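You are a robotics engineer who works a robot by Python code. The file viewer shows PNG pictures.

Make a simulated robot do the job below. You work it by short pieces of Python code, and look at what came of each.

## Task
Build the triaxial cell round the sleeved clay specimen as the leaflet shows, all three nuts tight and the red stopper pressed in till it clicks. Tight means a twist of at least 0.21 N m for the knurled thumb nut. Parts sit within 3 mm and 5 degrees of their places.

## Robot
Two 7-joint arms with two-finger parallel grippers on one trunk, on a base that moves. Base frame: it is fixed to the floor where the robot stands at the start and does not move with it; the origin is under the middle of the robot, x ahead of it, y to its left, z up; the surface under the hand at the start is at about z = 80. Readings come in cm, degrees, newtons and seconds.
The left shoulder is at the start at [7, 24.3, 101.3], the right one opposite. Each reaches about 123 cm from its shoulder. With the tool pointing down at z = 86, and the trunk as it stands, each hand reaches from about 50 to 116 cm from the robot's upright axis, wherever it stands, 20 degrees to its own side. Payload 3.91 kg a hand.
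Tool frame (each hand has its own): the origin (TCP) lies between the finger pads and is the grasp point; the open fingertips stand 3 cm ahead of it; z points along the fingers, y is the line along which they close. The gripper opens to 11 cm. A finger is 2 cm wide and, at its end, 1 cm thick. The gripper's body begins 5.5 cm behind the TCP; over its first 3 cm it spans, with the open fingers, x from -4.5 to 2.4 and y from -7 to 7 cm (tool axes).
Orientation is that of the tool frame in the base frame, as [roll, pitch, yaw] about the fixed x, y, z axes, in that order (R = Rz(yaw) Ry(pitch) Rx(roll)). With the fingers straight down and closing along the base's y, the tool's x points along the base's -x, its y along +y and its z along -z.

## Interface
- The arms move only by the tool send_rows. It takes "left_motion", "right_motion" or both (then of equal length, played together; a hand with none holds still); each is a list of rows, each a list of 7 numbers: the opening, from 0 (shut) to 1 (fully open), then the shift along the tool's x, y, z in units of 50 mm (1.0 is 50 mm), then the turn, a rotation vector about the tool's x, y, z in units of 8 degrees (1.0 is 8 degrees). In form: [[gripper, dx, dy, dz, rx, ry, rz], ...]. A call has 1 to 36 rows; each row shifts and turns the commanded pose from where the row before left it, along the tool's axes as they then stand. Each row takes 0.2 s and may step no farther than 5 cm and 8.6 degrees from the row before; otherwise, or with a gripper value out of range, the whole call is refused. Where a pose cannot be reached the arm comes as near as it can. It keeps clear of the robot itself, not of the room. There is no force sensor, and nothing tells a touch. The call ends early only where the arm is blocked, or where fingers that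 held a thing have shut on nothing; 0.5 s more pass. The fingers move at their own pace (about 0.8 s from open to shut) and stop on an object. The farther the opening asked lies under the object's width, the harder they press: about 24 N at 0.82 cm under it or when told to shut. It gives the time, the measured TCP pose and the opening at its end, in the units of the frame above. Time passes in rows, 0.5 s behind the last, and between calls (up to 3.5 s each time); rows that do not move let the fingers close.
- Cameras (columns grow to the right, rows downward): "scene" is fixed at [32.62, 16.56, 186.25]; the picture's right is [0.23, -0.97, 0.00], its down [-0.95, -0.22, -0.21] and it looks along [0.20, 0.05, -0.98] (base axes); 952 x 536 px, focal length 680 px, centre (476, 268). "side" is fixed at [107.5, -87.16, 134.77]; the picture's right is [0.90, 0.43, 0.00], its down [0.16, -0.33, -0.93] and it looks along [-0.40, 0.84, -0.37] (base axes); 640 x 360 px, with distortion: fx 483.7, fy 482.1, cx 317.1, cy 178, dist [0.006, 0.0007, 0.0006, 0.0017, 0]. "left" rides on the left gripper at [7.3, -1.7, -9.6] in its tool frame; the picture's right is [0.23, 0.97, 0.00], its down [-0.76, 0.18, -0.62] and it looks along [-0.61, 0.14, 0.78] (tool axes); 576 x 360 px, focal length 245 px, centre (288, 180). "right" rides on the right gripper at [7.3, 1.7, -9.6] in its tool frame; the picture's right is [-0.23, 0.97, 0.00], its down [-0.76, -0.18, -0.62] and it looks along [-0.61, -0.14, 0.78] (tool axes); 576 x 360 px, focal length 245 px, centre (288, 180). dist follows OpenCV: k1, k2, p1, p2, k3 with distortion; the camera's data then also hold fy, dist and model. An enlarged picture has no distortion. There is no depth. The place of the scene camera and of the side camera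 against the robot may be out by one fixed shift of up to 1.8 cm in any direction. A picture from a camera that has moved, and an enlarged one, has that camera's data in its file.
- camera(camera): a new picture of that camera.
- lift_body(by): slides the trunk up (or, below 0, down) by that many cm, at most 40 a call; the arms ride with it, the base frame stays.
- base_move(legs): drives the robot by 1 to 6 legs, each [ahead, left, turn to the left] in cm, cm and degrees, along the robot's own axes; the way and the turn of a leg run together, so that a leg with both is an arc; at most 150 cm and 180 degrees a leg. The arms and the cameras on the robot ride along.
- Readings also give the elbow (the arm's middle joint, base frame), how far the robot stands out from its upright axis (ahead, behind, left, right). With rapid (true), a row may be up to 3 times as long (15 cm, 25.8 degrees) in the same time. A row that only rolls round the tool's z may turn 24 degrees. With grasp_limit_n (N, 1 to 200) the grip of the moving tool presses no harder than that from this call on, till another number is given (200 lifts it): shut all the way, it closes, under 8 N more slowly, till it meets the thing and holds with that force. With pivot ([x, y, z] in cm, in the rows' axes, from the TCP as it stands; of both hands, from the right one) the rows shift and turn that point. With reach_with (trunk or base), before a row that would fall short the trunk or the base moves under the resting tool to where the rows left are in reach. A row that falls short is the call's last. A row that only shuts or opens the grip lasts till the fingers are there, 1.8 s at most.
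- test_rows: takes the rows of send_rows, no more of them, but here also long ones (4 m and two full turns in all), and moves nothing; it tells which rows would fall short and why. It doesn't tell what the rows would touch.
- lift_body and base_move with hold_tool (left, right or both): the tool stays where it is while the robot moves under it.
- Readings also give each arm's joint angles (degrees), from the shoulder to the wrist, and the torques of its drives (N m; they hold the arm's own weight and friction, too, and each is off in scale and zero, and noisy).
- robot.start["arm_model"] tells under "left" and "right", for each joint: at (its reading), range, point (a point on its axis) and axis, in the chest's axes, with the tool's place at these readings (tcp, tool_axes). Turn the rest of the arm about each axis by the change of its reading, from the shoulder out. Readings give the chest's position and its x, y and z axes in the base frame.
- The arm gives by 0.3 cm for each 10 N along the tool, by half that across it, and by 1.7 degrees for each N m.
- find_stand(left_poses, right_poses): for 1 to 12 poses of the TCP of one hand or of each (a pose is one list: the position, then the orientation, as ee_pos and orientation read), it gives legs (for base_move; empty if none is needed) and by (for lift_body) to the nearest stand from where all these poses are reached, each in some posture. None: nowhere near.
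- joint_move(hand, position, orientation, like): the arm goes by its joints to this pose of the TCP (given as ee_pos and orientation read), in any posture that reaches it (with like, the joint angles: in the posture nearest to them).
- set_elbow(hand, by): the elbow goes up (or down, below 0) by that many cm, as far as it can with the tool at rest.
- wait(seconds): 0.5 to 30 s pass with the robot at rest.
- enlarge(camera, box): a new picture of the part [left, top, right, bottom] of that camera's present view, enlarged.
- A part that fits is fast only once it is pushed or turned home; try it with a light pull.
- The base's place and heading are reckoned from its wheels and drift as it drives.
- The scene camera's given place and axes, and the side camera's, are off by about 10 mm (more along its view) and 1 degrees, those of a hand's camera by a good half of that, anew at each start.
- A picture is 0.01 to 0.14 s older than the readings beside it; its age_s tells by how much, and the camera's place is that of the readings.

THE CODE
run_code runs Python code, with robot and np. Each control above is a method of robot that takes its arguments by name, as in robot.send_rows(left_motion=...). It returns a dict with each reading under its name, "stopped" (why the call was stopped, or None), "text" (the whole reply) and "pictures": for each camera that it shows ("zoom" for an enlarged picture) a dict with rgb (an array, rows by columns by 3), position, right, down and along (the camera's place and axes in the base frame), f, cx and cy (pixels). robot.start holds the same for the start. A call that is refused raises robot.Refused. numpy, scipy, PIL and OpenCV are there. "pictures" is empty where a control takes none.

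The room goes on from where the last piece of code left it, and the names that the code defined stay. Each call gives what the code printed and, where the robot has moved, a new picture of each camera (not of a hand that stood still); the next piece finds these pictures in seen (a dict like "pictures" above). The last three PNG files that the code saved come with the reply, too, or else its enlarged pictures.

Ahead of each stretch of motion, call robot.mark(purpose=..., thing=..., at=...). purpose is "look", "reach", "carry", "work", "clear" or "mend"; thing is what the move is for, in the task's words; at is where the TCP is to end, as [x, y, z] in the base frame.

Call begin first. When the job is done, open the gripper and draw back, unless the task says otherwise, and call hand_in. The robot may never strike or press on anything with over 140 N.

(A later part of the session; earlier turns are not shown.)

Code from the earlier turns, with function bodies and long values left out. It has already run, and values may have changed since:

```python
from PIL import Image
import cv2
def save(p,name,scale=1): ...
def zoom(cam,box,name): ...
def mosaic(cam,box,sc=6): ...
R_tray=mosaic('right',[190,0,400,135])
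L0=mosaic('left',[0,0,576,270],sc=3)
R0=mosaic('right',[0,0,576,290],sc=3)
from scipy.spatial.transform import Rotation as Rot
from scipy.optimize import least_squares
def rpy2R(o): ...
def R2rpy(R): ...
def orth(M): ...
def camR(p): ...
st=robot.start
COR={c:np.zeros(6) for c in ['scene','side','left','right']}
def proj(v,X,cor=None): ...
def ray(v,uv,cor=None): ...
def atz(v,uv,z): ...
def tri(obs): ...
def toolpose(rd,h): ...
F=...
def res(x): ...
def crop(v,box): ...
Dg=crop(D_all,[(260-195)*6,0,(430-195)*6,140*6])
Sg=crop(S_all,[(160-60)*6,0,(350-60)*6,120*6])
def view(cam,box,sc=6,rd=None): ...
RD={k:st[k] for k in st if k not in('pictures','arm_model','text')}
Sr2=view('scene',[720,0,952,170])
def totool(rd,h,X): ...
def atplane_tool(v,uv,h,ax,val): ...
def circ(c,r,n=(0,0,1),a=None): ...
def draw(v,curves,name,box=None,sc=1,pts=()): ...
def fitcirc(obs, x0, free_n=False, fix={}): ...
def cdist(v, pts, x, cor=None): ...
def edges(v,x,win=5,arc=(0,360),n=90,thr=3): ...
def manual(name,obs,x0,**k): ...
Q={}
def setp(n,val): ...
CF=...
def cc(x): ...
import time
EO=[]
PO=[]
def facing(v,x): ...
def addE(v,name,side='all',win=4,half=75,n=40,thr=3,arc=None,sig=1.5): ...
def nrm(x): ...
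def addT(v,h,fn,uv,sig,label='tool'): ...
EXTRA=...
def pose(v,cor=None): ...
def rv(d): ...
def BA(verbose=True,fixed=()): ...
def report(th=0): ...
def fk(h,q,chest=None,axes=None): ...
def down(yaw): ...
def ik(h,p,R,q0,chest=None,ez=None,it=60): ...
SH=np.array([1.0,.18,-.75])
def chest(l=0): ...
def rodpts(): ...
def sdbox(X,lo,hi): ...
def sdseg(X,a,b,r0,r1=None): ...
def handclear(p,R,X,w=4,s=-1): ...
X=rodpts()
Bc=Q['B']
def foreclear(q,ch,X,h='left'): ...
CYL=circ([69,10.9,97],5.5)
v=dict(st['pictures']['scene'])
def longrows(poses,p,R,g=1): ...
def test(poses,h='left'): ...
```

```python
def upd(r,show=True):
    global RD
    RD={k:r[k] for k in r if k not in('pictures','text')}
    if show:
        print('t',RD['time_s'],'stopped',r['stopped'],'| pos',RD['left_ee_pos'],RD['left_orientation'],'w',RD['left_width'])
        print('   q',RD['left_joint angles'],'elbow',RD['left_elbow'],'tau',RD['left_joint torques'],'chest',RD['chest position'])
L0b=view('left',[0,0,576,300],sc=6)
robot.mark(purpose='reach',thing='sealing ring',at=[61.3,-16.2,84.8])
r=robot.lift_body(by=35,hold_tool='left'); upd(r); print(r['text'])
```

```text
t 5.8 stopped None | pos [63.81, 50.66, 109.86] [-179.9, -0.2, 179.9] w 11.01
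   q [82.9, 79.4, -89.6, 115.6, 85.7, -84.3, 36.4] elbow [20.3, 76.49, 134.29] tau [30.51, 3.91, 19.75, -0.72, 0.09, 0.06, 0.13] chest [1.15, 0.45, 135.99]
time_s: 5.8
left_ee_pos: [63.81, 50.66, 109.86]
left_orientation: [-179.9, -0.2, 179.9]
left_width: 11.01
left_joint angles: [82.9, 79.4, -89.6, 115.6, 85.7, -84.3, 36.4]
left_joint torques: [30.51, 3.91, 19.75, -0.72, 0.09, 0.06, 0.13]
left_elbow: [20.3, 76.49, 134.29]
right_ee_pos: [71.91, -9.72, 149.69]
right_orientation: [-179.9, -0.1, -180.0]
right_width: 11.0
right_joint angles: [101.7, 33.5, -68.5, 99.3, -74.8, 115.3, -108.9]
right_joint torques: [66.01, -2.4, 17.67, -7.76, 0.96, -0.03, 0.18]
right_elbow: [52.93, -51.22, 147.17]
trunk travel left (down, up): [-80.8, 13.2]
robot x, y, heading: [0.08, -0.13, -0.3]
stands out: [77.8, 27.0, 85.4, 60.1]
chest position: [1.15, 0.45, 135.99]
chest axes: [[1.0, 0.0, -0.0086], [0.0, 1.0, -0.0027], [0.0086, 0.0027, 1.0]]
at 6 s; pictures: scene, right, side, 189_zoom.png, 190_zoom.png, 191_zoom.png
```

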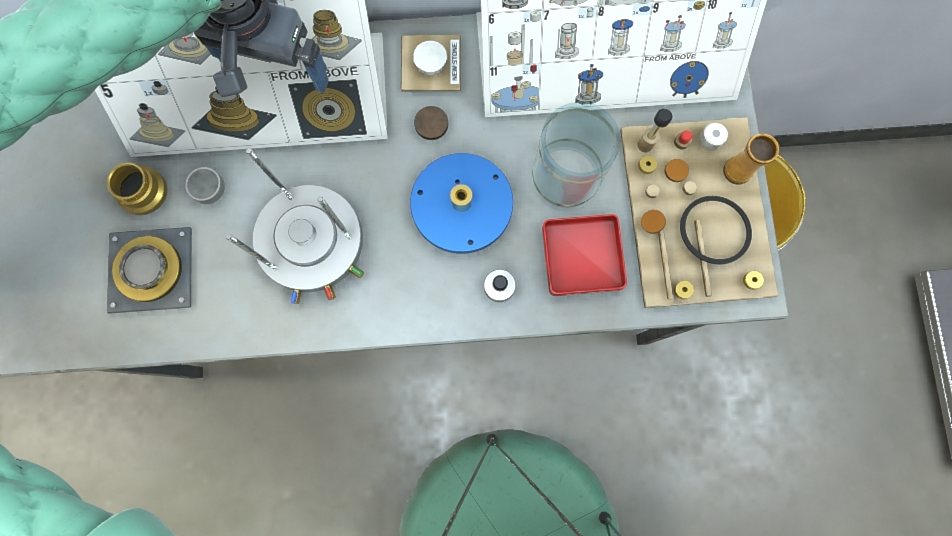

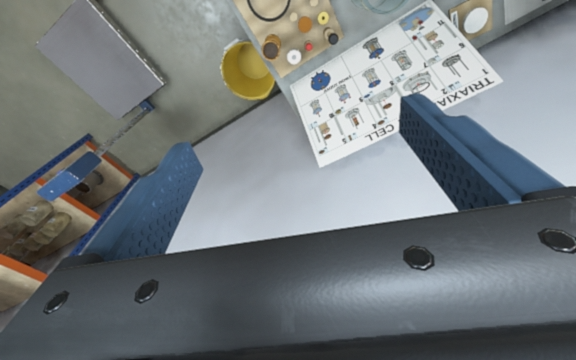

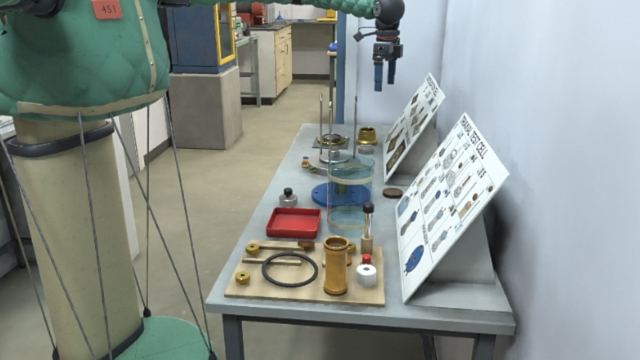

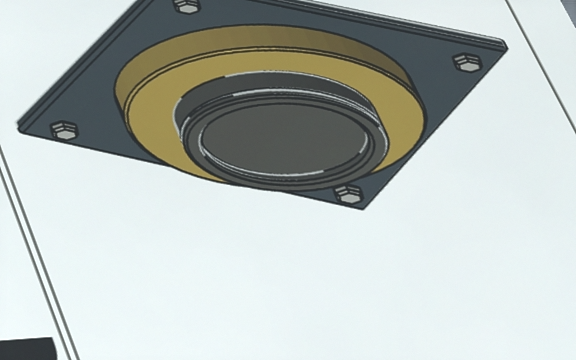

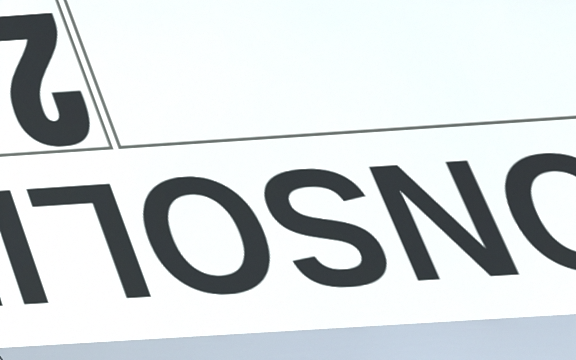

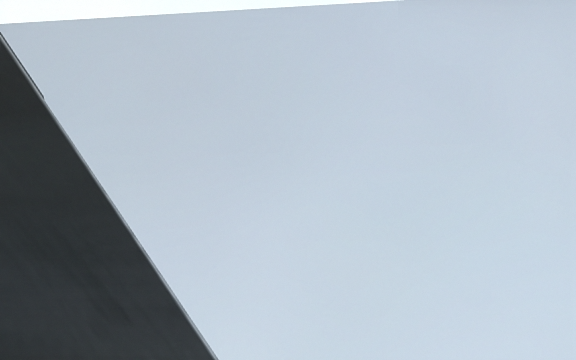

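```python
test([((61.3,-16.2,104),down(115)),((61.3,-16.2,85),down(115)),((58,-5,108),down(115)),((55,25,108),down(120)),((44.7,44.8,108),down(128)),((44.7,44.8,87),down(128))])
test([((77,-16,108),down(95)),((81,-10,85),down(95)),((81,-10,112),down(95)),((48.9,48,115),down(95)),((48.9,48,89),down(95)),((48.9,48,123),down(95))])
test([((42.8,51.2,110),down(200)),((42.8,51.2,105),down(290)),((42.8,51.2,105),down(150)),((42.8,51.2,105),down(0))])
R1=view('right',[285,0,505,175])
Image.fromarray(R1['rgb'][::-1,::-1]).save('a.png')
Sl=view('scene',[480,0,760,118]); save(Sl,'b.png')
q0=RD['left_joint angles']
for out in(217.8,222,-19.7,-24,-27,95.3,91,88):
    p=np.r_[Bc+5.3*np.array([np.cos(np.radians(out)),np.sin(np.radians(out))]),87]; R=down(out-90)
    q=q0
    for s in np.linspace(0,1,12): q,el,e=ik('left',np.array(RD['left_ee_pos'])*(1-s)+p*s,down(180+s*((out-90-180+180)%360-180)),q,chest())
    print(out,{k:round(float(v)-.4,1) for k,v in handclear(p,R,X,2.4).items()},np.round(q),np.round(el),round(foreclear(q,chest(),X)-.4,1))
```

```text
every row is in reach
every row is in reach
every row is in reach
217.8 {'body': 3.3, 'box': 1.4, 'fing': 4.6, 'cam': 2.7, 'brk': 2.8, 'wrist': 1.9} [  66.   84. -105.  130.   60.  -63.    2.] [ 16.  78. 131.] 0.9
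222 {'body': 3.1, 'box': 1.1, 'fing': 4.4, 'cam': 3.1, 'brk': 3.2, 'wrist': 1.6} [  66.   83. -105.  130.   60.  -63.    6.] [ 17.  78. 130.] 1.0
-19.7 {'body': 2.9, 'box': 0.8, 'fing': 4.2, 'cam': 2.2, 'brk': 1.9, 'wrist': 1.3} [  66.   78. -100.  120.   67.  -64.  118.] [ 21.  77. 129.] 1.1
-24 {'body': 2.6, 'box': 1.1, 'fing': 3.9, 'cam': 2.0, 'brk': 1.4, 'wrist': 0.9} [  66.   78. -100.  121.   67.  -65.  114.] [ 21.  77. 129.] 1.3
-27 {'body': 2.4, 'box': 1.3, 'fing': 3.7, 'cam': 2.0, 'brk': 1.1, 'wrist': 0.6} [  66.   78. -100.  121.   67.  -65.  112.] [ 22.  77. 129.] 1.1
95.3 {'body': 2.9, 'box': 0.8, 'fing': 4.2, 'cam': 2.2, 'brk': 1.9, 'wrist': 1.3} [  68.   87. -105.  122.   68.  -60. -134.] [ 14.  78. 132.] 1.6
91 {'body': 2.6, 'box': 1.1, 'fing': 3.9, 'cam': 2.1, 'brk': 1.4, 'wrist': 0.9} [  69.   87. -105.  121.   68.  -60. -139.] [ 14.  78. 132.] 1.3
88 {'body': 2.4, 'box': 1.3, 'fing': 3.7, 'cam': 2.0, 'brk': 1.1, 'wrist': 0.6} [ 44.  87. -79. 121.  68. -62. 172.] [ 14.  78. 131.] 1.1
at 6 s; pictures: scene, side, a.png, b.png
```

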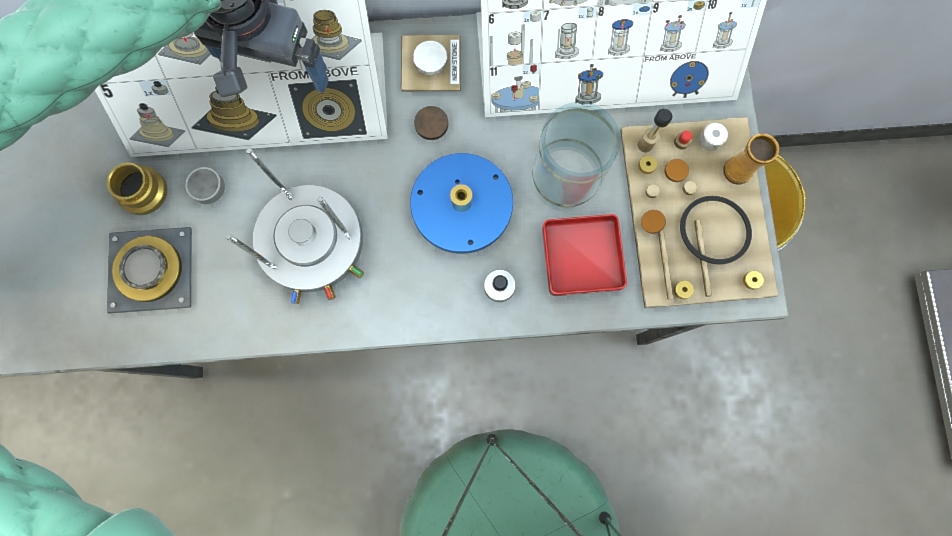

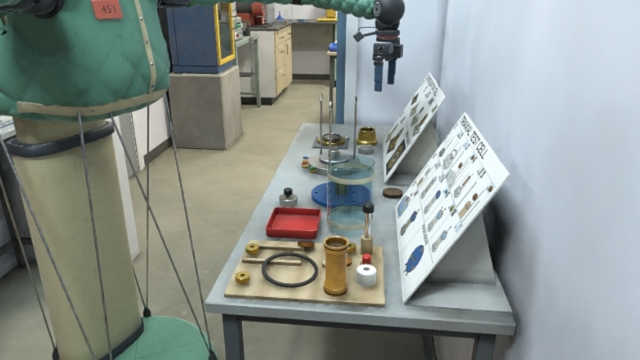

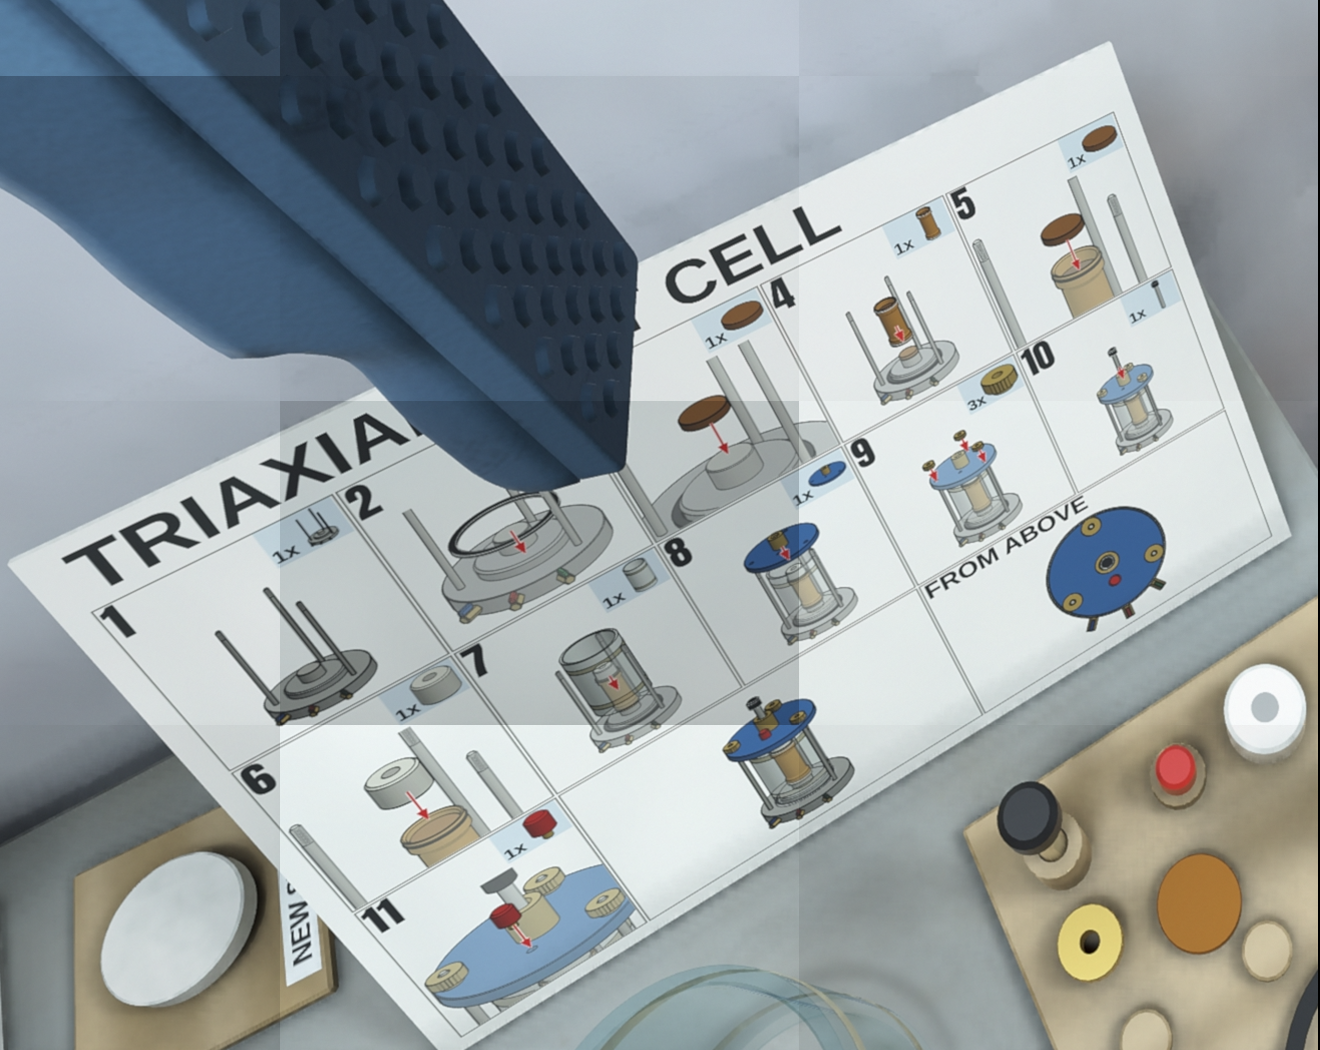

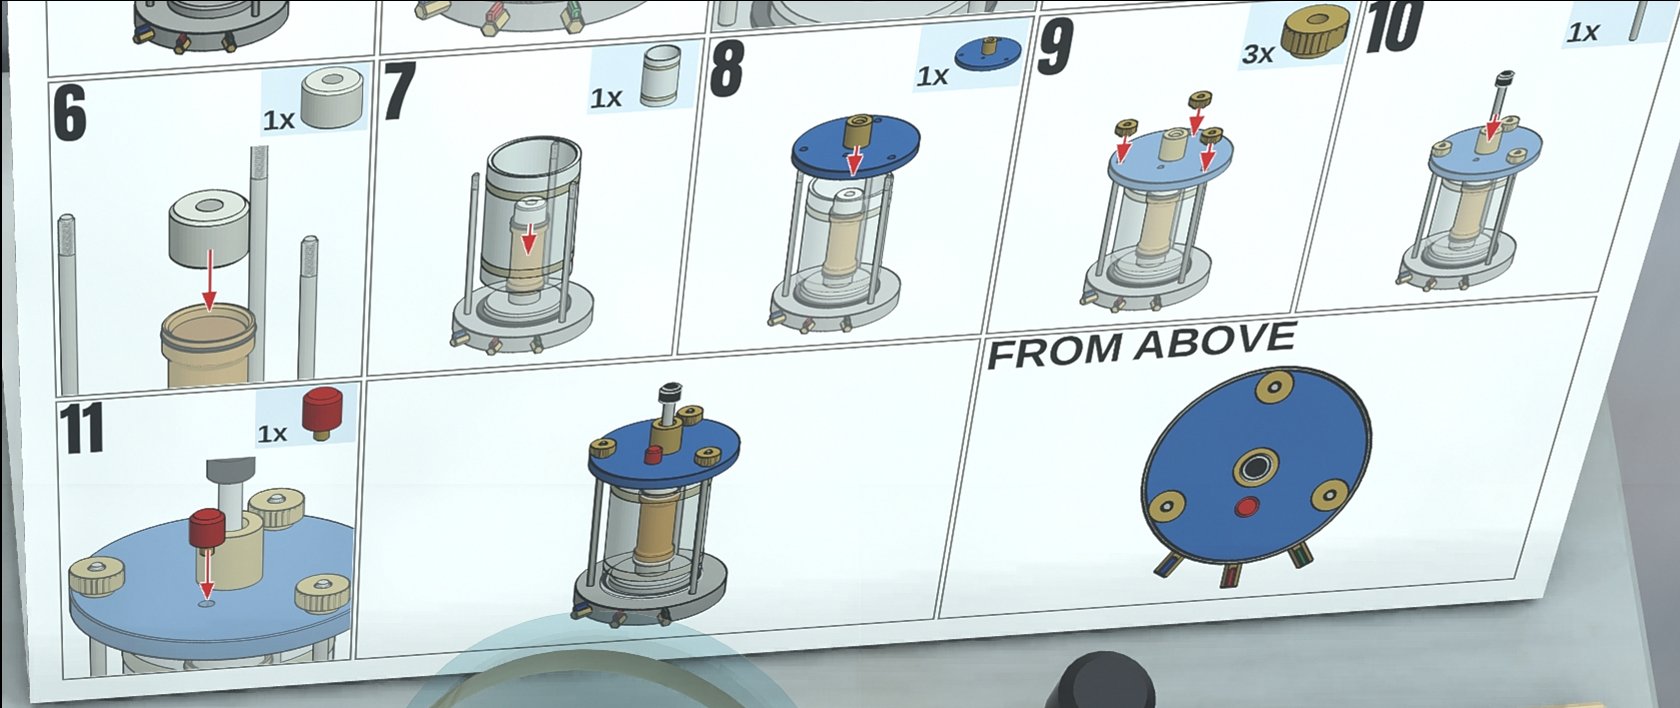

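```python
from scipy.spatial.transform import Slerp
CMD=list(toolpose(RD,'left')); GR=[1.0]
def plan(way,Rend=None,w=None,v=4.0,wv=7.5,acc=1.0,rad=8,rspan=(0,1),gspan=(0,1),Rs=None):
    P_=[CMD[0]]+[np.array(p,float) for p in way]; R0_=CMD[1]
    pts=[P_[0]]
    for i in range(1,len(P_)-1):
        a,b,c=P_[i-1],P_[i],P_[i+1]; la,lc=np.linalg.norm(a-b),np.linalg.norm(c-b)
        rr=rad[i-1] if hasattr(rad,'__len__') else rad
        ra=min(rr,la*(.5 if i>1 else 1)); rc=min(rr,lc*(.5 if i<len(P_)-2 else 1))
        s=b+(a-b)/la*ra; e=b+(c-b)/lc*rc
        for t in np.linspace(0,1,15): pts.append((1-t)**2*s+2*t*(1-t)*b+t*t*e)
    pts.append(P_[-1]); pts=np.array(pts)
    S=np.r_[0,np.cumsum(np.linalg.norm(np.diff(pts,axis=0),axis=1)+1e-9)]; L=S[-1]
    Rl=[R0_]+list(Rs or [])+[R0_ if Rend is None else Rend]
    an=np.r_[0,np.cumsum([np.degrees(Rot.from_matrix(Rl[i].T@Rl[i+1]).magnitude())+1e-9 for i in range(len(Rl)-1)])]
    sl=Slerp(an/an[-1],Rot.from_matrix(np.array(Rl))); A=an[-1]/(rspan[1]-rspan[0])
    um=min(v/L,wv/A); ua=min(acc/L,3.0/A)
    n=1
    while True:
        k=np.arange(n); du=np.minimum(um,ua*np.minimum(k+.5,n-k-.5))
        if du.sum()>=1: break
        n+=1
    u=np.cumsum(du)/du.sum(); out=[]
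    g1=GR[0] if w is None else w/11
    for x in u:
        p=np.array([np.interp(x*L,S,pts[:,j]) for j in range(3)])
        R=sl(np.clip((x-rspan[0])/(rspan[1]-rspan[0]),0,1)).as_matrix()
        g=g1 if x>=gspan[0] else GR[0]
        out.append((p,R,g))
    return out
def torows(path):
    p,R=CMD; rows=[]
    for p2,R2,g in path:
        rows.append([float(x) for x in [g,*(R.T@(p2-p)/5),*(Rot.from_matrix(R.T@R2).as_rotvec(degrees=True)/8)]]); p,R=p2,R2
    return rows
LOG=[]
def run(path,show=True,**kw):
    for i in range(0,len(path),36):
        part=path[i:i+36]; r=robot.send_rows(left_motion=torows(part),**kw)
        CMD[0],CMD[1]=part[-1][0].copy(),part[-1][1].copy(); GR[0]=part[-1][2]
        upd(r,show and (i+36>=len(path) or r['stopped'] is not None))
        p,R=toolpose(RD,'left'); LOG.append((CMD[0].copy(),CMD[1].copy(),dict(RD)))
        if r['stopped']: print('STOPPED',r['text']); raise RuntimeError('stopped')
    if show: print('   rows',len(path),'err',p-CMD[0],Rot.from_matrix(R@CMD[1].T).as_rotvec(degrees=True))
    return r
def go(way,Rend=None,w=None,kw={},**k): return run(plan(way,Rend,w,**k),**kw)
def grip(w,n=1,**kw): return run([(CMD[0],CMD[1],w/11)]*n,**kw)
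def dirv(a): return np.array([np.cos(np.radians(a)),np.sin(np.radians(a)),0])
def along(n,yaw):
    n=np.array(n,float); n/=np.linalg.norm(n); x=dirv(yaw); x=x-n*(x@n); x/=np.linalg.norm(x); z=-n
    return np.stack([x,np.cross(z,x),z],1)
def mark(purpose,thing,at): robot.mark(purpose=purpose,thing=thing,at=[float(round(x,1)) for x in at])
def ringgrasp():
    n=nrm(Q['ring'][3:]); R=along(n,117); c=Q['ring'][:3]-R[:,1]*5.29
    return c+n*(3-.5),R,n
pg,Rg,n=ringgrasp(); print(pg,R2rpy(Rg))
mark('reach','sealing ring',pg)
path=plan([(61.5,0,106),pg+n*10,pg+n*3.5],Rg,2.4,rad=[14,6],gspan=(.3,1)); print(len(path)); print(np.array([p for p,_,_ in path]))
r=run(path)
```

```text
[ 61.673 -16.367  84.784] [-175.876   -3.413  116.754]
23
[[ 63.787  50.163 109.822]
 [ 63.719  48.67  109.708]
 [ 63.606  46.183 109.519]
 [ 63.447  42.702 109.254]
 [ 63.266  38.722 108.95 ]
 [ 63.084  34.743 108.647]
 [ 62.903  30.764 108.344]
 [ 62.721  26.785 108.041]
 [ 62.54   22.806 107.738]
 [ 62.358  18.826 107.434]
 [ 62.177  14.847 107.131]
 [ 62.009  10.874 106.759]
 [ 61.882   6.926 106.168]
 [ 61.807   3.026 105.311]
 [ 61.798  -0.786 104.123]
 [ 61.863  -4.467 102.577]
 [ 62.02   -7.931 100.599]
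 [ 62.234 -11.237  98.366]
 [ 62.375 -14.218  95.738]
 [ 62.315 -15.893  92.692]
 [ 62.162 -16.393  90.257]
 [ 62.037 -16.449  88.766]
 [ 61.991 -16.439  88.268]]
t 11.4 stopped None | pos [62.17, -16.71, 88.29] [-175.9, -3.6, 117.1] w 2.48
   q [71.6, 11.7, -99.8, 96.4, 74.9, -80.6, 24.5] elbow [57.7, 31.41, 118.89] tau [49.84, -4.82, 19.58, 2.62, 0.1, 0.02, 0.13] chest [1.4, -0.26, 136.24]
   rows 23 err [ 0.179 -0.271  0.022] [0.178 0.064 0.344]
at 11 s; pictures: scene, right, left, side
```

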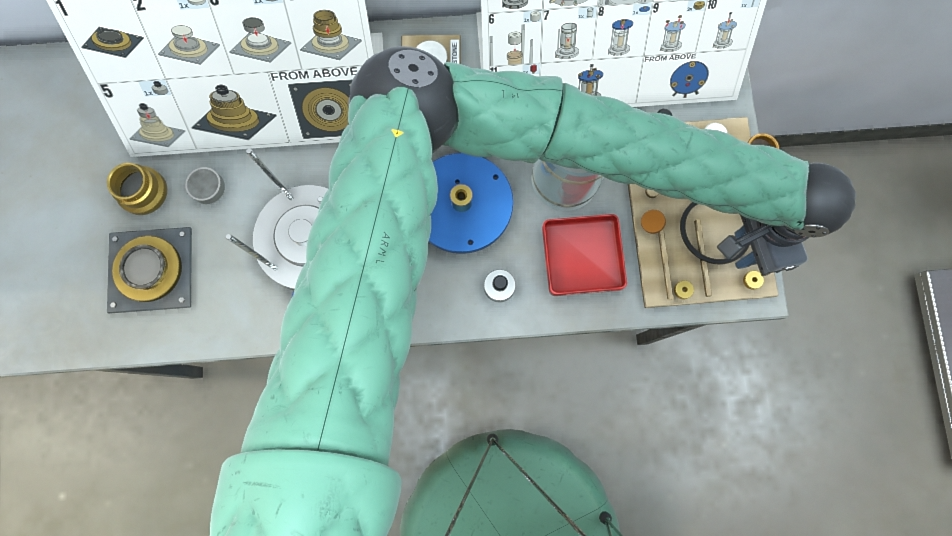

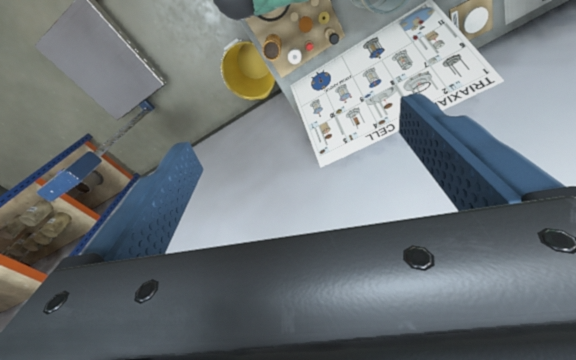

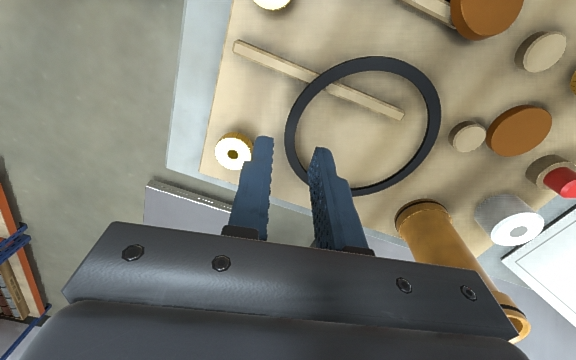

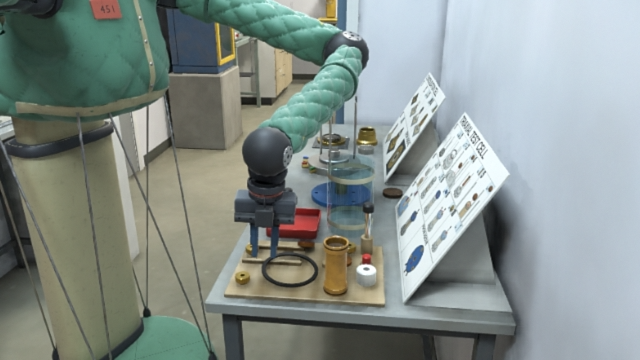

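```python
NV=[0]
def hview(box=[0,0,576,300],sc=6):
    v=view('left',box,sc); NV[0]+=1; v['key']='v%d'%NV[0]; return v
L1=hview(); D1=view('side',[215,170,395,315]); S1=view('scene',[690,170,850,300])
def small(v,cur,name,sc=.5): 
    q=dict(v); q['rgb']=cv2.resize(v['rgb'],None,fx=sc,fy=sc,interpolation=cv2.INTER_AREA); q['f']=v['f']*sc; q['cx']=v['cx']*sc; q['cy']=v['cy']*sc; draw(q,cur,name)
def tips(rd,h='left'):
    p,R=toolpose(rd,h); w=rd[h+'_width']/2
    return [p+R@np.array([sx*.93,sy*w,3]) for sx in(-1,1) for sy in(-1,1)]
cur=[cc(CF[n](Q)) for n in('ringo','ringi','ringib','nutC','st1','st2','capd')]+[np.array(tips(RD))]+[Q['p_b3']]
small(L1,cur,'a.png'); draw(D1,cur,'b.png',box=[80,100,680,750],sc=2); draw(S1,cur,'c.png')
```

```text
at 11 s; pictures: a.png, b.png, c.png
```

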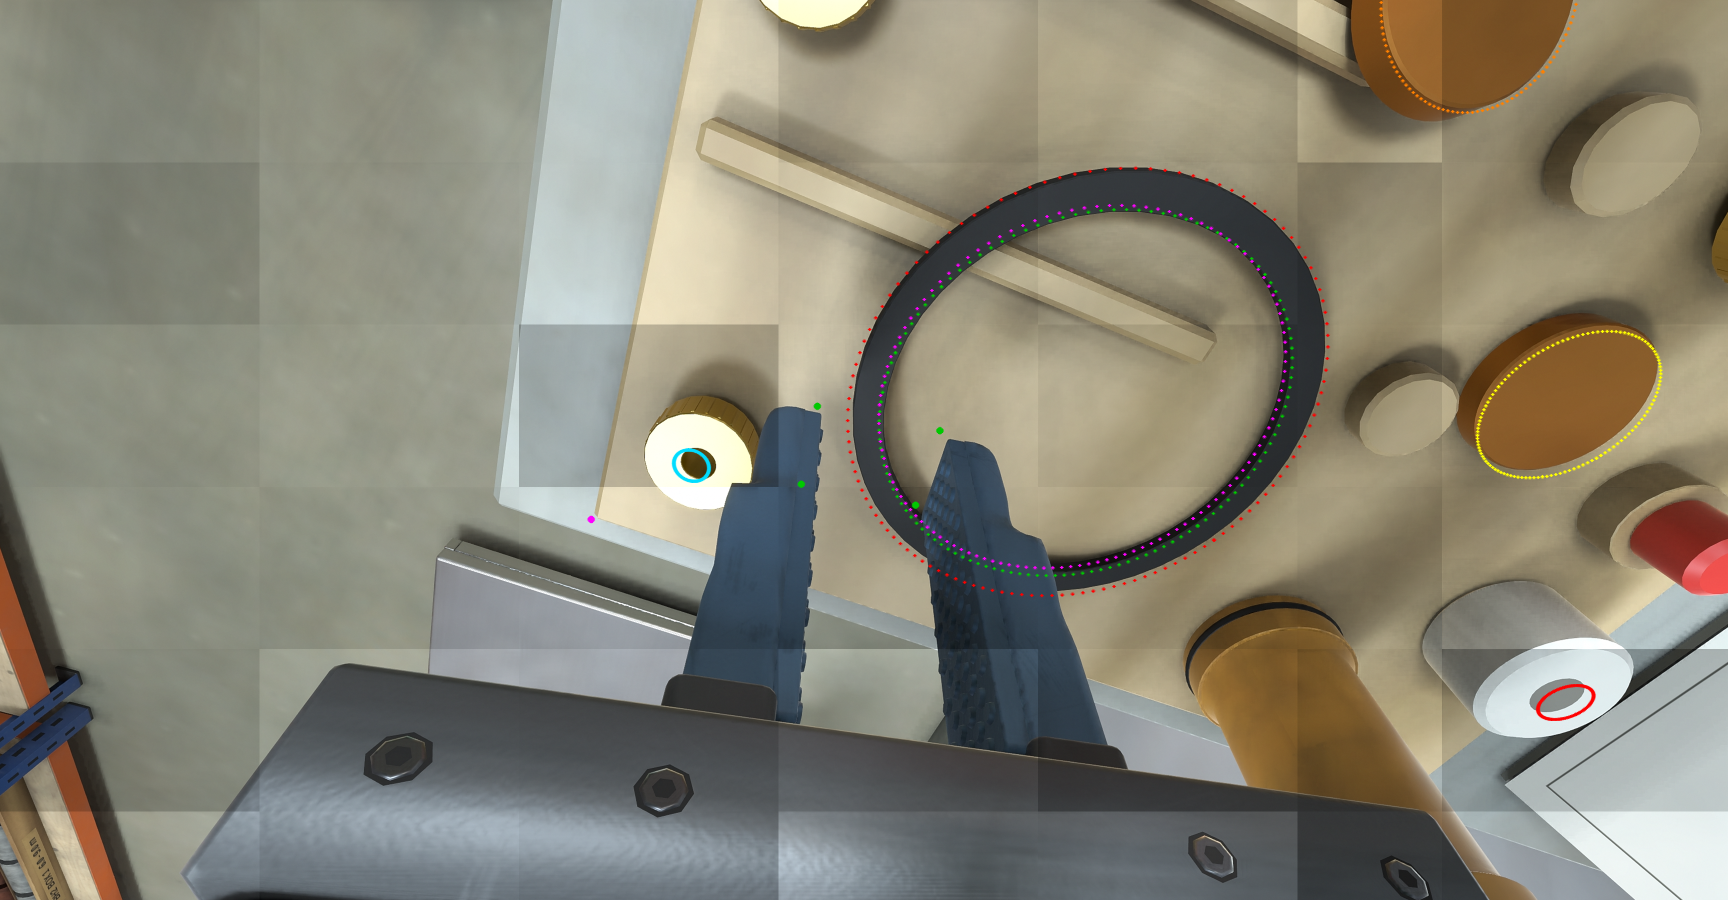

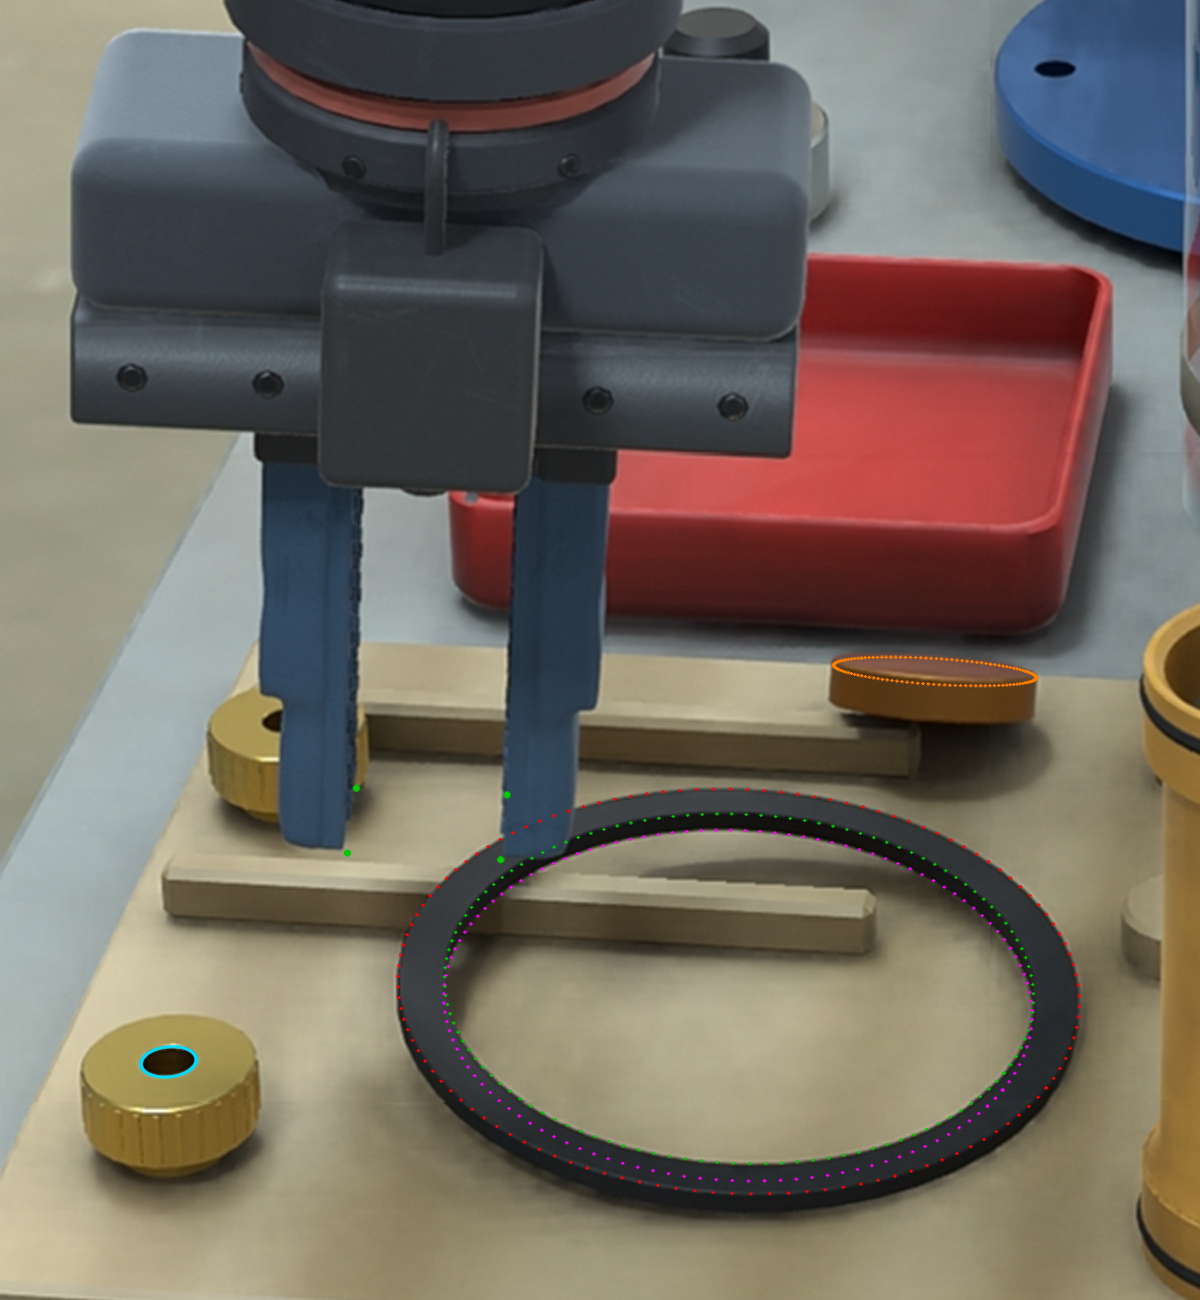

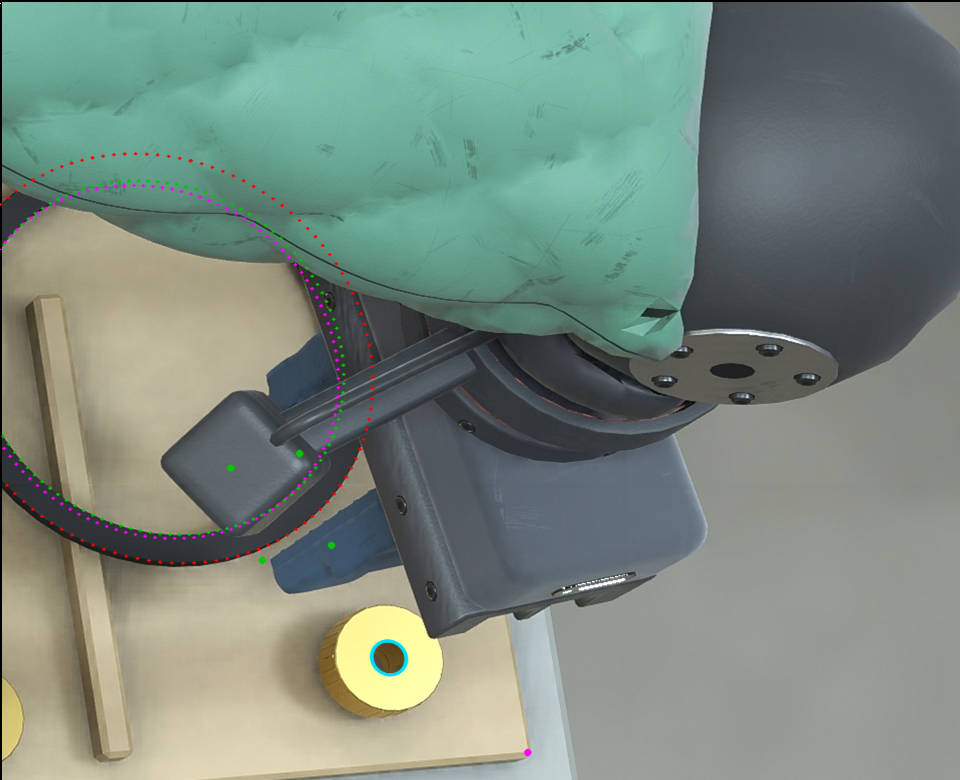

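```python
setp('scr',[2.35,2.55,4.6,-6.3])
def addScrews(v,h,lst,sig=1.):
    for sx,k,uv in lst:
        addT(v,h,lambda q,sx=sx,k=k:(sx*q['scr'][0],np.sign(k)*q['scr'][abs(k)],q['scr'][3]),uv,sig,'screw')
addScrews(L0,'left',[(1,-2,(398,757)),(1,-1,(663,790)),(1,1,(1213,857)),(1,2,(1406,879))],2)
addScrews(R0,'right',[(1,1,(1256,774)),(1,2,(1672,721))],2)
addScrews(Sr2,'right',[(1,2,(313,490)),(1,1,(433,517)),(1,-1,(726,586)),(1,-2,(848,614))],2.5)
addScrews(Sg,'left',[(1,-1,(645,344)),(1,-2,(751,369))],2)
addScrews(S1,'left',[(1,-2,(430,591)),(1,-1,(401,505)),(1,1,(329,299))],1.5)
addScrews(D1,'left',[(-1,-2,(145.8,288.3)),(-1,-1,(213.8,291.8)),(-1,1,(378.8,299.8)),(-1,2,(446.3,302.8))],1.5)
addScrews(Dg,'right',[(-1,-2,(404,441)),(-1,-1,(434,429))],2)
w=L1['rd']['left_width']/2
L1n=dict(L1); L1n.pop('key')
addT(L1n,'left',lambda q,w=w:(q['tip'][0],-w,3),(1644,828),8); addT(L1n,'left',lambda q,w=w:(q['tip'][0],w,3),(1896,878),8)
addT(D1,'left',lambda q,w=w:(-q['tip'][0],-w,3),(251.8,523.8),2); addT(S1,'left',lambda q,w=w:(q['tip'][0],-w,3),(271,562),2)
COR[L1['key']]=np.zeros(6)
def rmE(v): EO[:]=[e for e in EO if e[0] is not v]
def L1edges(win):
    rmE(L1)
    addE(L1,'ringo',arc=(-60,90),win=win,sig=2); addE(L1,'ringo',arc=(190,250),win=win,n=15,sig=2); addE(L1,'ringib',arc=(-60,90),win=win,sig=2); addE(L1,'ringib',arc=(190,250),win=win,n=15,sig=2)
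    addE(L1,'nutC',win=win,sig=2); addE(L1,'capd',win=win,sig=2)
L1edges(22); BA(False); L1edges(5); BA(); report(.9)
cur=[cc(CF[n](Q)) for n in('ringo','ringi','ringib','nutC','st1','st2','capd')]+[np.array(tips(RD))]+[Q['p_b3']]
small(L1,cur,'a.png')
```

```text
BA 1.7 s cost 96.39535193658818
scene [ 0.067  1.652 -0.063 -0.843 -0.361 -1.305]
side [-0.756  0.378  0.639  0.107  0.35   0.08 ]
left [-0.191 -0.37  -0.589  0.426  0.201  0.477]
right [-0.341  0.534  1.363  0.352  0.305 -0.324]
v1 [-0.129  0.012  0.063 -0.022  0.048  0.05 ]
B [48.84 48.31]
basetop [82.421  8.392]
spigtop [83.819  4.548]
pedtop [86.    1.82]
spigbot [82.6   4.87]
ring [ 66.137 -13.845  81.797   0.093  -0.022]
ringr [5.689 4.911]
st1 [74.42 -6.24 81.75]
st2 [64.86  -4.03  82.48  -0.11   0.395]
str [1.845]
spec [ 76.8  -15.75  91.43]
specr [2.24 1.86]
plate [60.61 25.9 ]
platetop [81.9  8.1]
bushtop [85.5   1.67]
cap [ 80.997 -10.409  83.716]
capr [0.64]
nutA [73.857 -1.156 82.487]
nutB [ 55.286 -10.696  82.486]
nutC [ 59.486 -20.854  82.479]
nutr [1.39  0.444]
p_stop [79.435 -5.91  83.821]
p_ram [77.543 -0.27  92.608]
p_b1 [79.573  4.012 80.796]
p_b2 [ 86.415 -15.472  80.788]
p_b3 [ 58.37  -25.387  80.799]
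p_b4 [51.499 -5.772 80.799]
p_peg1 [69.958 -2.897 81.734]
p_peg2 [71.939 -8.559 81.777]
p_rod1 [ 54.249  52.443 103.018]
p_rod2 [ 50.391  41.634 103.017]
p_rod3 [ 42.841  51.399 103.017]
p_H2 [65.819 21.98  81.869]
p_H3 [54.426 23.191 81.867]
p_vent [63.549 27.728 81.878]
p_leaf2LR [68.316 40.829 80.462]
ringt [0.331]
stt [0.8]
stR [1.9  0.04]
holer [0.474 0.403]
tip [0.902 1.12  6.337]
scr [ 2.253  2.525  4.587 -6.366]
E side None ringob 28 0.38 1.34
E side None ringib 36 0.51 2.1
E right None ringob 10 0.77 0.91
E scene None basetop 39 0.06 1.01
E left v1 ringo 13 0.85 1.78
E left v1 ringib 12 -1.23 2.23
P side None ram [ 2.2 -0.4]
P scene None b1 [ 0.2 -2. ]
P side None b1 [-0.6  2.2]
P side None b3 [-1.9  0.5]
P right None tool [-7.3  4.9]
P right None tool [-6.7  0.9]
P right None tool [ 0.4 -1.9]
P left None tool [4.5 1.2]
P left None tool [ 2.5 -1.6]
P left None tool [-4.6  0.1]
P left None tool [-1.8  0.6]
P side None tool [ 0.8 -6.1]
P side None tool [-2.7 -2.7]
P side None tool [-3.1 -3.1]
P side None tool [-1.5  1.2]
P side None tool [-3.2  0.5]
P side None tool [-1.7  1.2]
P scene None screw [ 0.8 -2.9]
P scene None screw [ 0.5 -2.2]
P scene None screw [ 2.2 -2.8]
P scene None screw [ 1.2 -2.8]
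P scene None screw [-2.1  3.4]
P scene None screw [-3.   4.3]
P scene None screw [-2.9  5.9]
P left None tool [ -8.8 -12.4]
P left None tool [-18.2 -14.6]
P scene None tool [-3.8 -2.9]
at 11 s; pictures: a.png
```

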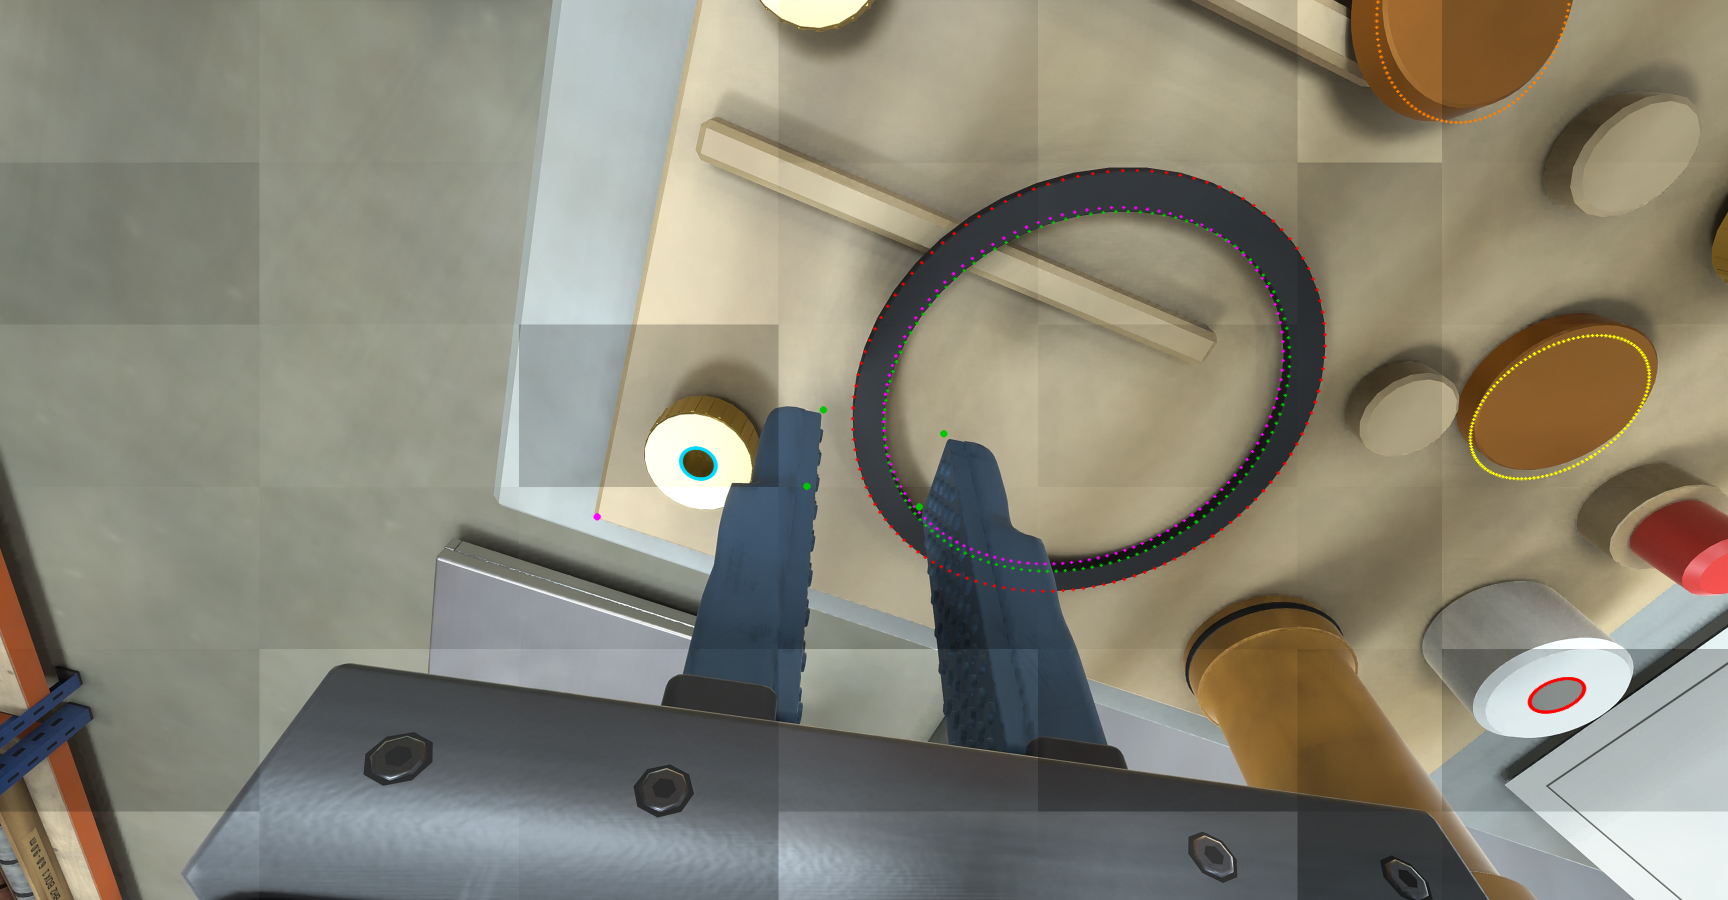

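```python
for v in (L0,L1):
    p,R=toolpose(v['rd'],'left'); print((v['p0']-p)@R, Rot.from_matrix(R.T@v['R0']).as_rotvec(degrees=True))
print(seen['left']['position'],L1['position'],r['pictures'].keys())
class QD(dict): pass
def truepose(rd,h,key,cor=None):
    cor=cor or COR; p,R=toolpose(rd,h)
    if key in cor: e=cor[key]; return p+e[:3],rv(e[3:])@R
    return p,R
CURCOR=[COR]
def addT(v,h,fn,uv,sig,label='tool',key=None):
    def f(q,v,h=h,fn=fn,key=key):
        p,R=truepose(v['rd'],h,key,CURCOR[0]); return p+R@np.array(fn(q))
    PO.append((v,np.array(uv,float),f,sig,label))
def addScrews(v,h,lst,sig=1.,key=None):
    for sx,k,uv in lst:
        addT(v,h,lambda q,sx=sx,k=k:(sx*q['scr'][0],np.sign(k)*q['scr'][abs(k)],q['scr'][3]),uv,sig,'screw',key)
PO[:]=[o for o in PO if o[4] not in('tool','screw')]
L0['key']='v0'; L0b['key']='v0'; R0['key']='r0'; R_tray['key']='r0'; COR['v0']=np.zeros(6); COR['r0']=np.zeros(6)
K0={'left':'v0','right':'r0'}
for v,h,t,uv in F:
    if v['cam']==h: addT(v,h,lambda q,t=t:(t[0]*q['tip'][0],t[1]+np.sign(t[1])*q['tip'][3],3),uv,3,key=K0[h])
setp('tip',[.9,1.1,6.35,0.03])
addScrews(L0,'left',[(1,-2,(398,757)),(1,-1,(663,790)),(1,1,(1213,857)),(1,2,(1406,879))],2,'v0')
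addScrews(R0,'right',[(1,1,(1256,774)),(1,2,(1672,721))],2,'r0')
addScrews(Sr2,'right',[(1,2,(313,490)),(1,1,(433,517)),(1,-1,(726,586)),(1,-2,(848,614))],1.5,'r0')
addScrews(Sg,'left',[(1,-1,(645,344)),(1,-2,(751,369))],1.5,'v0')
addScrews(S1,'left',[(1,-2,(430,591)),(1,-1,(401,505)),(1,1,(329,299))],1.5,'v1')
addScrews(D1,'left',[(-1,-2,(145.8,288.3)),(-1,-1,(213.8,291.8)),(-1,1,(378.8,299.8)),(-1,2,(446.3,302.8))],1.,'v1')
addScrews(Dg,'right',[(-1,-2,(404,441)),(-1,-1,(434,429))],1.5,'r0')
addT(L1,'left',lambda q,w=w:(q['tip'][0],-w-q['tip'][3],3),(1644,828),8,key='v1'); addT(L1,'left',lambda q,w=w:(q['tip'][0],w+q['tip'][3],3),(1896,878),8,key='v1')
addT(D1,'left',lambda q,w=w:(-q['tip'][0],-w-q['tip'][3],3),(251.8,523.8),1.5,key='v1'); addT(S1,'left',lambda q,w=w:(q['tip'][0],-w-q['tip'][3],3),(271,562),2,key='v1')
def BA(verbose=True,fixed=(),only=None,ps=(.08,.15)):
    qn=[k for k in Q if k not in fixed and (only is None or k in only)]; cn=[k for k in COR if k not in fixed and (only is None or k in only)]
    x0=np.concatenate([COR[k] for k in cn]+[Q[k] for k in qn])
    def unpack(x):
        cor=dict(COR); q=dict(Q); i=0
        for k in cn: cor[k]=x[i:i+6]; i+=6
        for k in qn: q[k]=x[i:i+len(Q[k])]; i+=len(Q[k])
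        return cor,q
    def res(x):
        cor,q=unpack(x); r=[]; CURCOR[0]=cor
        for v,pts,n,s in EO: r.append(cdist(v,pts,CF[n](q),cor)/s)
        for v,uv,fn,s,l in PO: r.append((proj(v,fn(q,v),cor)-uv)/s)
        for c in cn:
            s=[1.3]*3+[1]*3 if c in('scene','side') else [.6,.6,1.]+[.6]*3 if c in('left','right') else [ps[0]]*3+[ps[1]]*3
            r.append(cor[c]/s)
        for e in EXTRA: r.append(np.atleast_1d(e(q)))
        r.append((x-x0)*.01)
        return np.concatenate(r)
    t=time.time(); s=least_squares(res,x0,loss='soft_l1',f_scale=1.5,max_nfev=25,x_scale='jac',ftol=1e-5)
    cor,q=unpack(s.x.copy()); COR.update(cor); Q.update(q); CURCOR[0]=COR
    if verbose:
        print('BA',round(time.time()-t,1),'s cost',s.cost)
        for k in cn: print(k,COR[k])
        for k in qn:
            if verbose is True or k in verbose: print(k,Q[k])
BA(); report(.9)
```

```text
[ 7.311 -1.803 -9.665] [-32.528 -25.934  73.605]
[ 7.188 -1.659 -9.734] [-32.553 -25.788  73.908]
[ 58.33 -11.31  98.55] [ 58.33 -11.31  98.55] dict_keys([])
BA 4.9 s cost 102.88224387964462
scene [-0.273  1.87   0.065 -0.685 -0.147 -1.234]
side [-0.818  0.367  0.577  0.1    0.405  0.138]
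left [-0.173 -0.447 -0.708  0.225 -0.021  0.544]
right [-0.339  0.478  1.283  0.034  0.129 -0.261]
v1 [ 0.009 -0.056  0.06   0.078  0.197  0.021]
v0 [ 0.048  0.014 -0.012  0.097 -0.119  0.088]
r0 [-0.05   0.038 -0.041  0.017  0.012  0.031]
B [48.968 48.219]
basetop [82.44   8.377]
spigtop [83.851  4.538]
pedtop [86.    1.82]
spigbot [82.6   4.87]
ring [ 66.185 -13.896  81.835   0.091  -0.022]
ringr [5.693 4.914]
st1 [74.42 -6.24 81.75]
st2 [64.86  -4.03  82.48  -0.11   0.395]
str [1.845]
spec [ 76.8  -15.75  91.43]
specr [2.24 1.86]
plate [60.61 25.9 ]
platetop [81.9  8.1]
bushtop [85.5   1.67]
cap [ 81.056 -10.5    83.746]
capr [0.64]
nutA [73.926 -1.228 82.518]
nutB [ 55.325 -10.72   82.515]
nutC [ 59.519 -20.901  82.521]
nutr [1.39  0.445]
p_stop [79.496 -5.992 83.857]
p_ram [77.58  -0.322 92.626]
p_b1 [79.648  3.92  80.842]
p_b2 [ 86.483 -15.587  80.836]
p_b3 [ 58.398 -25.427  80.844]
p_b4 [51.547 -5.79  80.842]
p_peg1 [70.032 -2.963 81.739]
p_peg2 [71.999 -8.628 81.811]
p_rod1 [ 54.313  52.397 103.005]
p_rod2 [ 50.444  41.622 103.005]
p_rod3 [ 42.918  51.361 103.005]
p_H2 [65.905 21.917 81.894]
p_H3 [54.515 23.149 81.892]
p_vent [63.644 27.668 81.897]
p_leaf2LR [68.436 40.746 80.475]
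ringt [0.327]
stt [0.8]
stR [1.9  0.04]
holer [0.474 0.403]
tip [0.921 1.1   6.35  0.088]
scr [ 2.315  2.535  4.598 -6.4  ]
E side None ringob 28 0.48 1.39
E side None ringib 36 0.41 1.97
E scene None basetop 39 0.04 1.02
E left v1 ringo 13 0.28 1.22
E left v1 ringib 12 -1.68 2.79
P scene None b1 [ 0.5 -1.8]
P side None b1 [-0.3  2. ]
P side None b3 [-1.8  0.4]
P right r0 tool [-0.9  2.4]
P left v0 tool [3.8 2.7]
P left v0 tool [2.3 0.7]
P left v0 tool [2.1 2.5]
P left v0 screw [8.6 1.7]
P left v0 screw [4.  0.4]
P scene None screw [0.4 2.5]
P scene None screw [-1.   3.4]
P scene None screw [-2.2  4.5]
P left v1 tool [-12.8 -10.9]
P left v1 tool [ -6.7 -10.7]
P side None tool [-3.2 -0.8]
P scene None tool [-2.3  1.4]
at 11 s; pictures: none, as the robot has not moved
```

```python
def mountnom(h):
    s=-1 if h=='left' else 1
    a=np.radians(13.0); t=np.radians(38.5)
    pos=np.array([7.3,s*1.7,-9.6]); rad=np.array([np.cos(a),s*np.sin(a),0])
    al=-rad*np.sin(t)+np.array([0,0,np.cos(t)]); rt=np.array([-s*np.sin(a),np.cos(a),0]); return pos,np.stack([rt,np.cross(al,rt),al],1)
MOUNT={h:mountnom(h) for h in('left','right')}
def camtool(v,h=None):
    mp,mR=MOUNT[h or v['cam']]; R=camR(v)@mR.T; return np.array(v['position'])-R@mp,R
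for v in(L0,L0b,L1,R0,R1):
    p,R=camtool(v); print(v['cam'],p,R2rpy(R),v['rd'][v['cam']+'_ee_pos'],v['rd'][v['cam']+'_orientation'])
print(CMD[0],R2rpy(CMD[1]))
for i in range(3):
    r=robot.camera(camera='left'); p,R=camtool(r['pictures']['left'],'left'); print(p,R2rpy(R),r.get('left_ee_pos'),r['text'][:200])
```

```text
left [ 63.813  50.462 109.915] [-179.911   -0.018 -179.863] [63.8, 50.55, 109.83] [-180.0, -0.2, 179.9]
left [ 63.813  50.462 109.915] [-179.911   -0.018 -179.863] [63.8, 50.55, 109.83] [-180.0, -0.2, 179.9]
left [ 62.289 -16.794  88.421] [-175.992   -3.552  117.11 ] [62.17, -16.71, 88.29] [-175.9, -3.6, 117.1]
right [ 71.902  -9.713 114.7  ] [-179.958   -0.088  179.874] [71.96, -9.8, 114.8] [-179.9, 0.0, -180.0]
right [ 71.906  -9.648 149.76 ] [-179.808   -0.122  179.877] [71.91, -9.72, 149.69] [-179.9, -0.1, -180.0]
[ 61.991 -16.439  88.268] [-175.876   -3.413  116.754]
[ 62.289 -16.794  88.421] [-175.992   -3.552  117.11 ] None taken
[ 62.289 -16.794  88.421] [-175.992   -3.552  117.11 ] None taken
[ 62.289 -16.794  88.421] [-175.992   -3.552  117.11 ] None taken
at 11 s; pictures: none, as the robot has not moved
```

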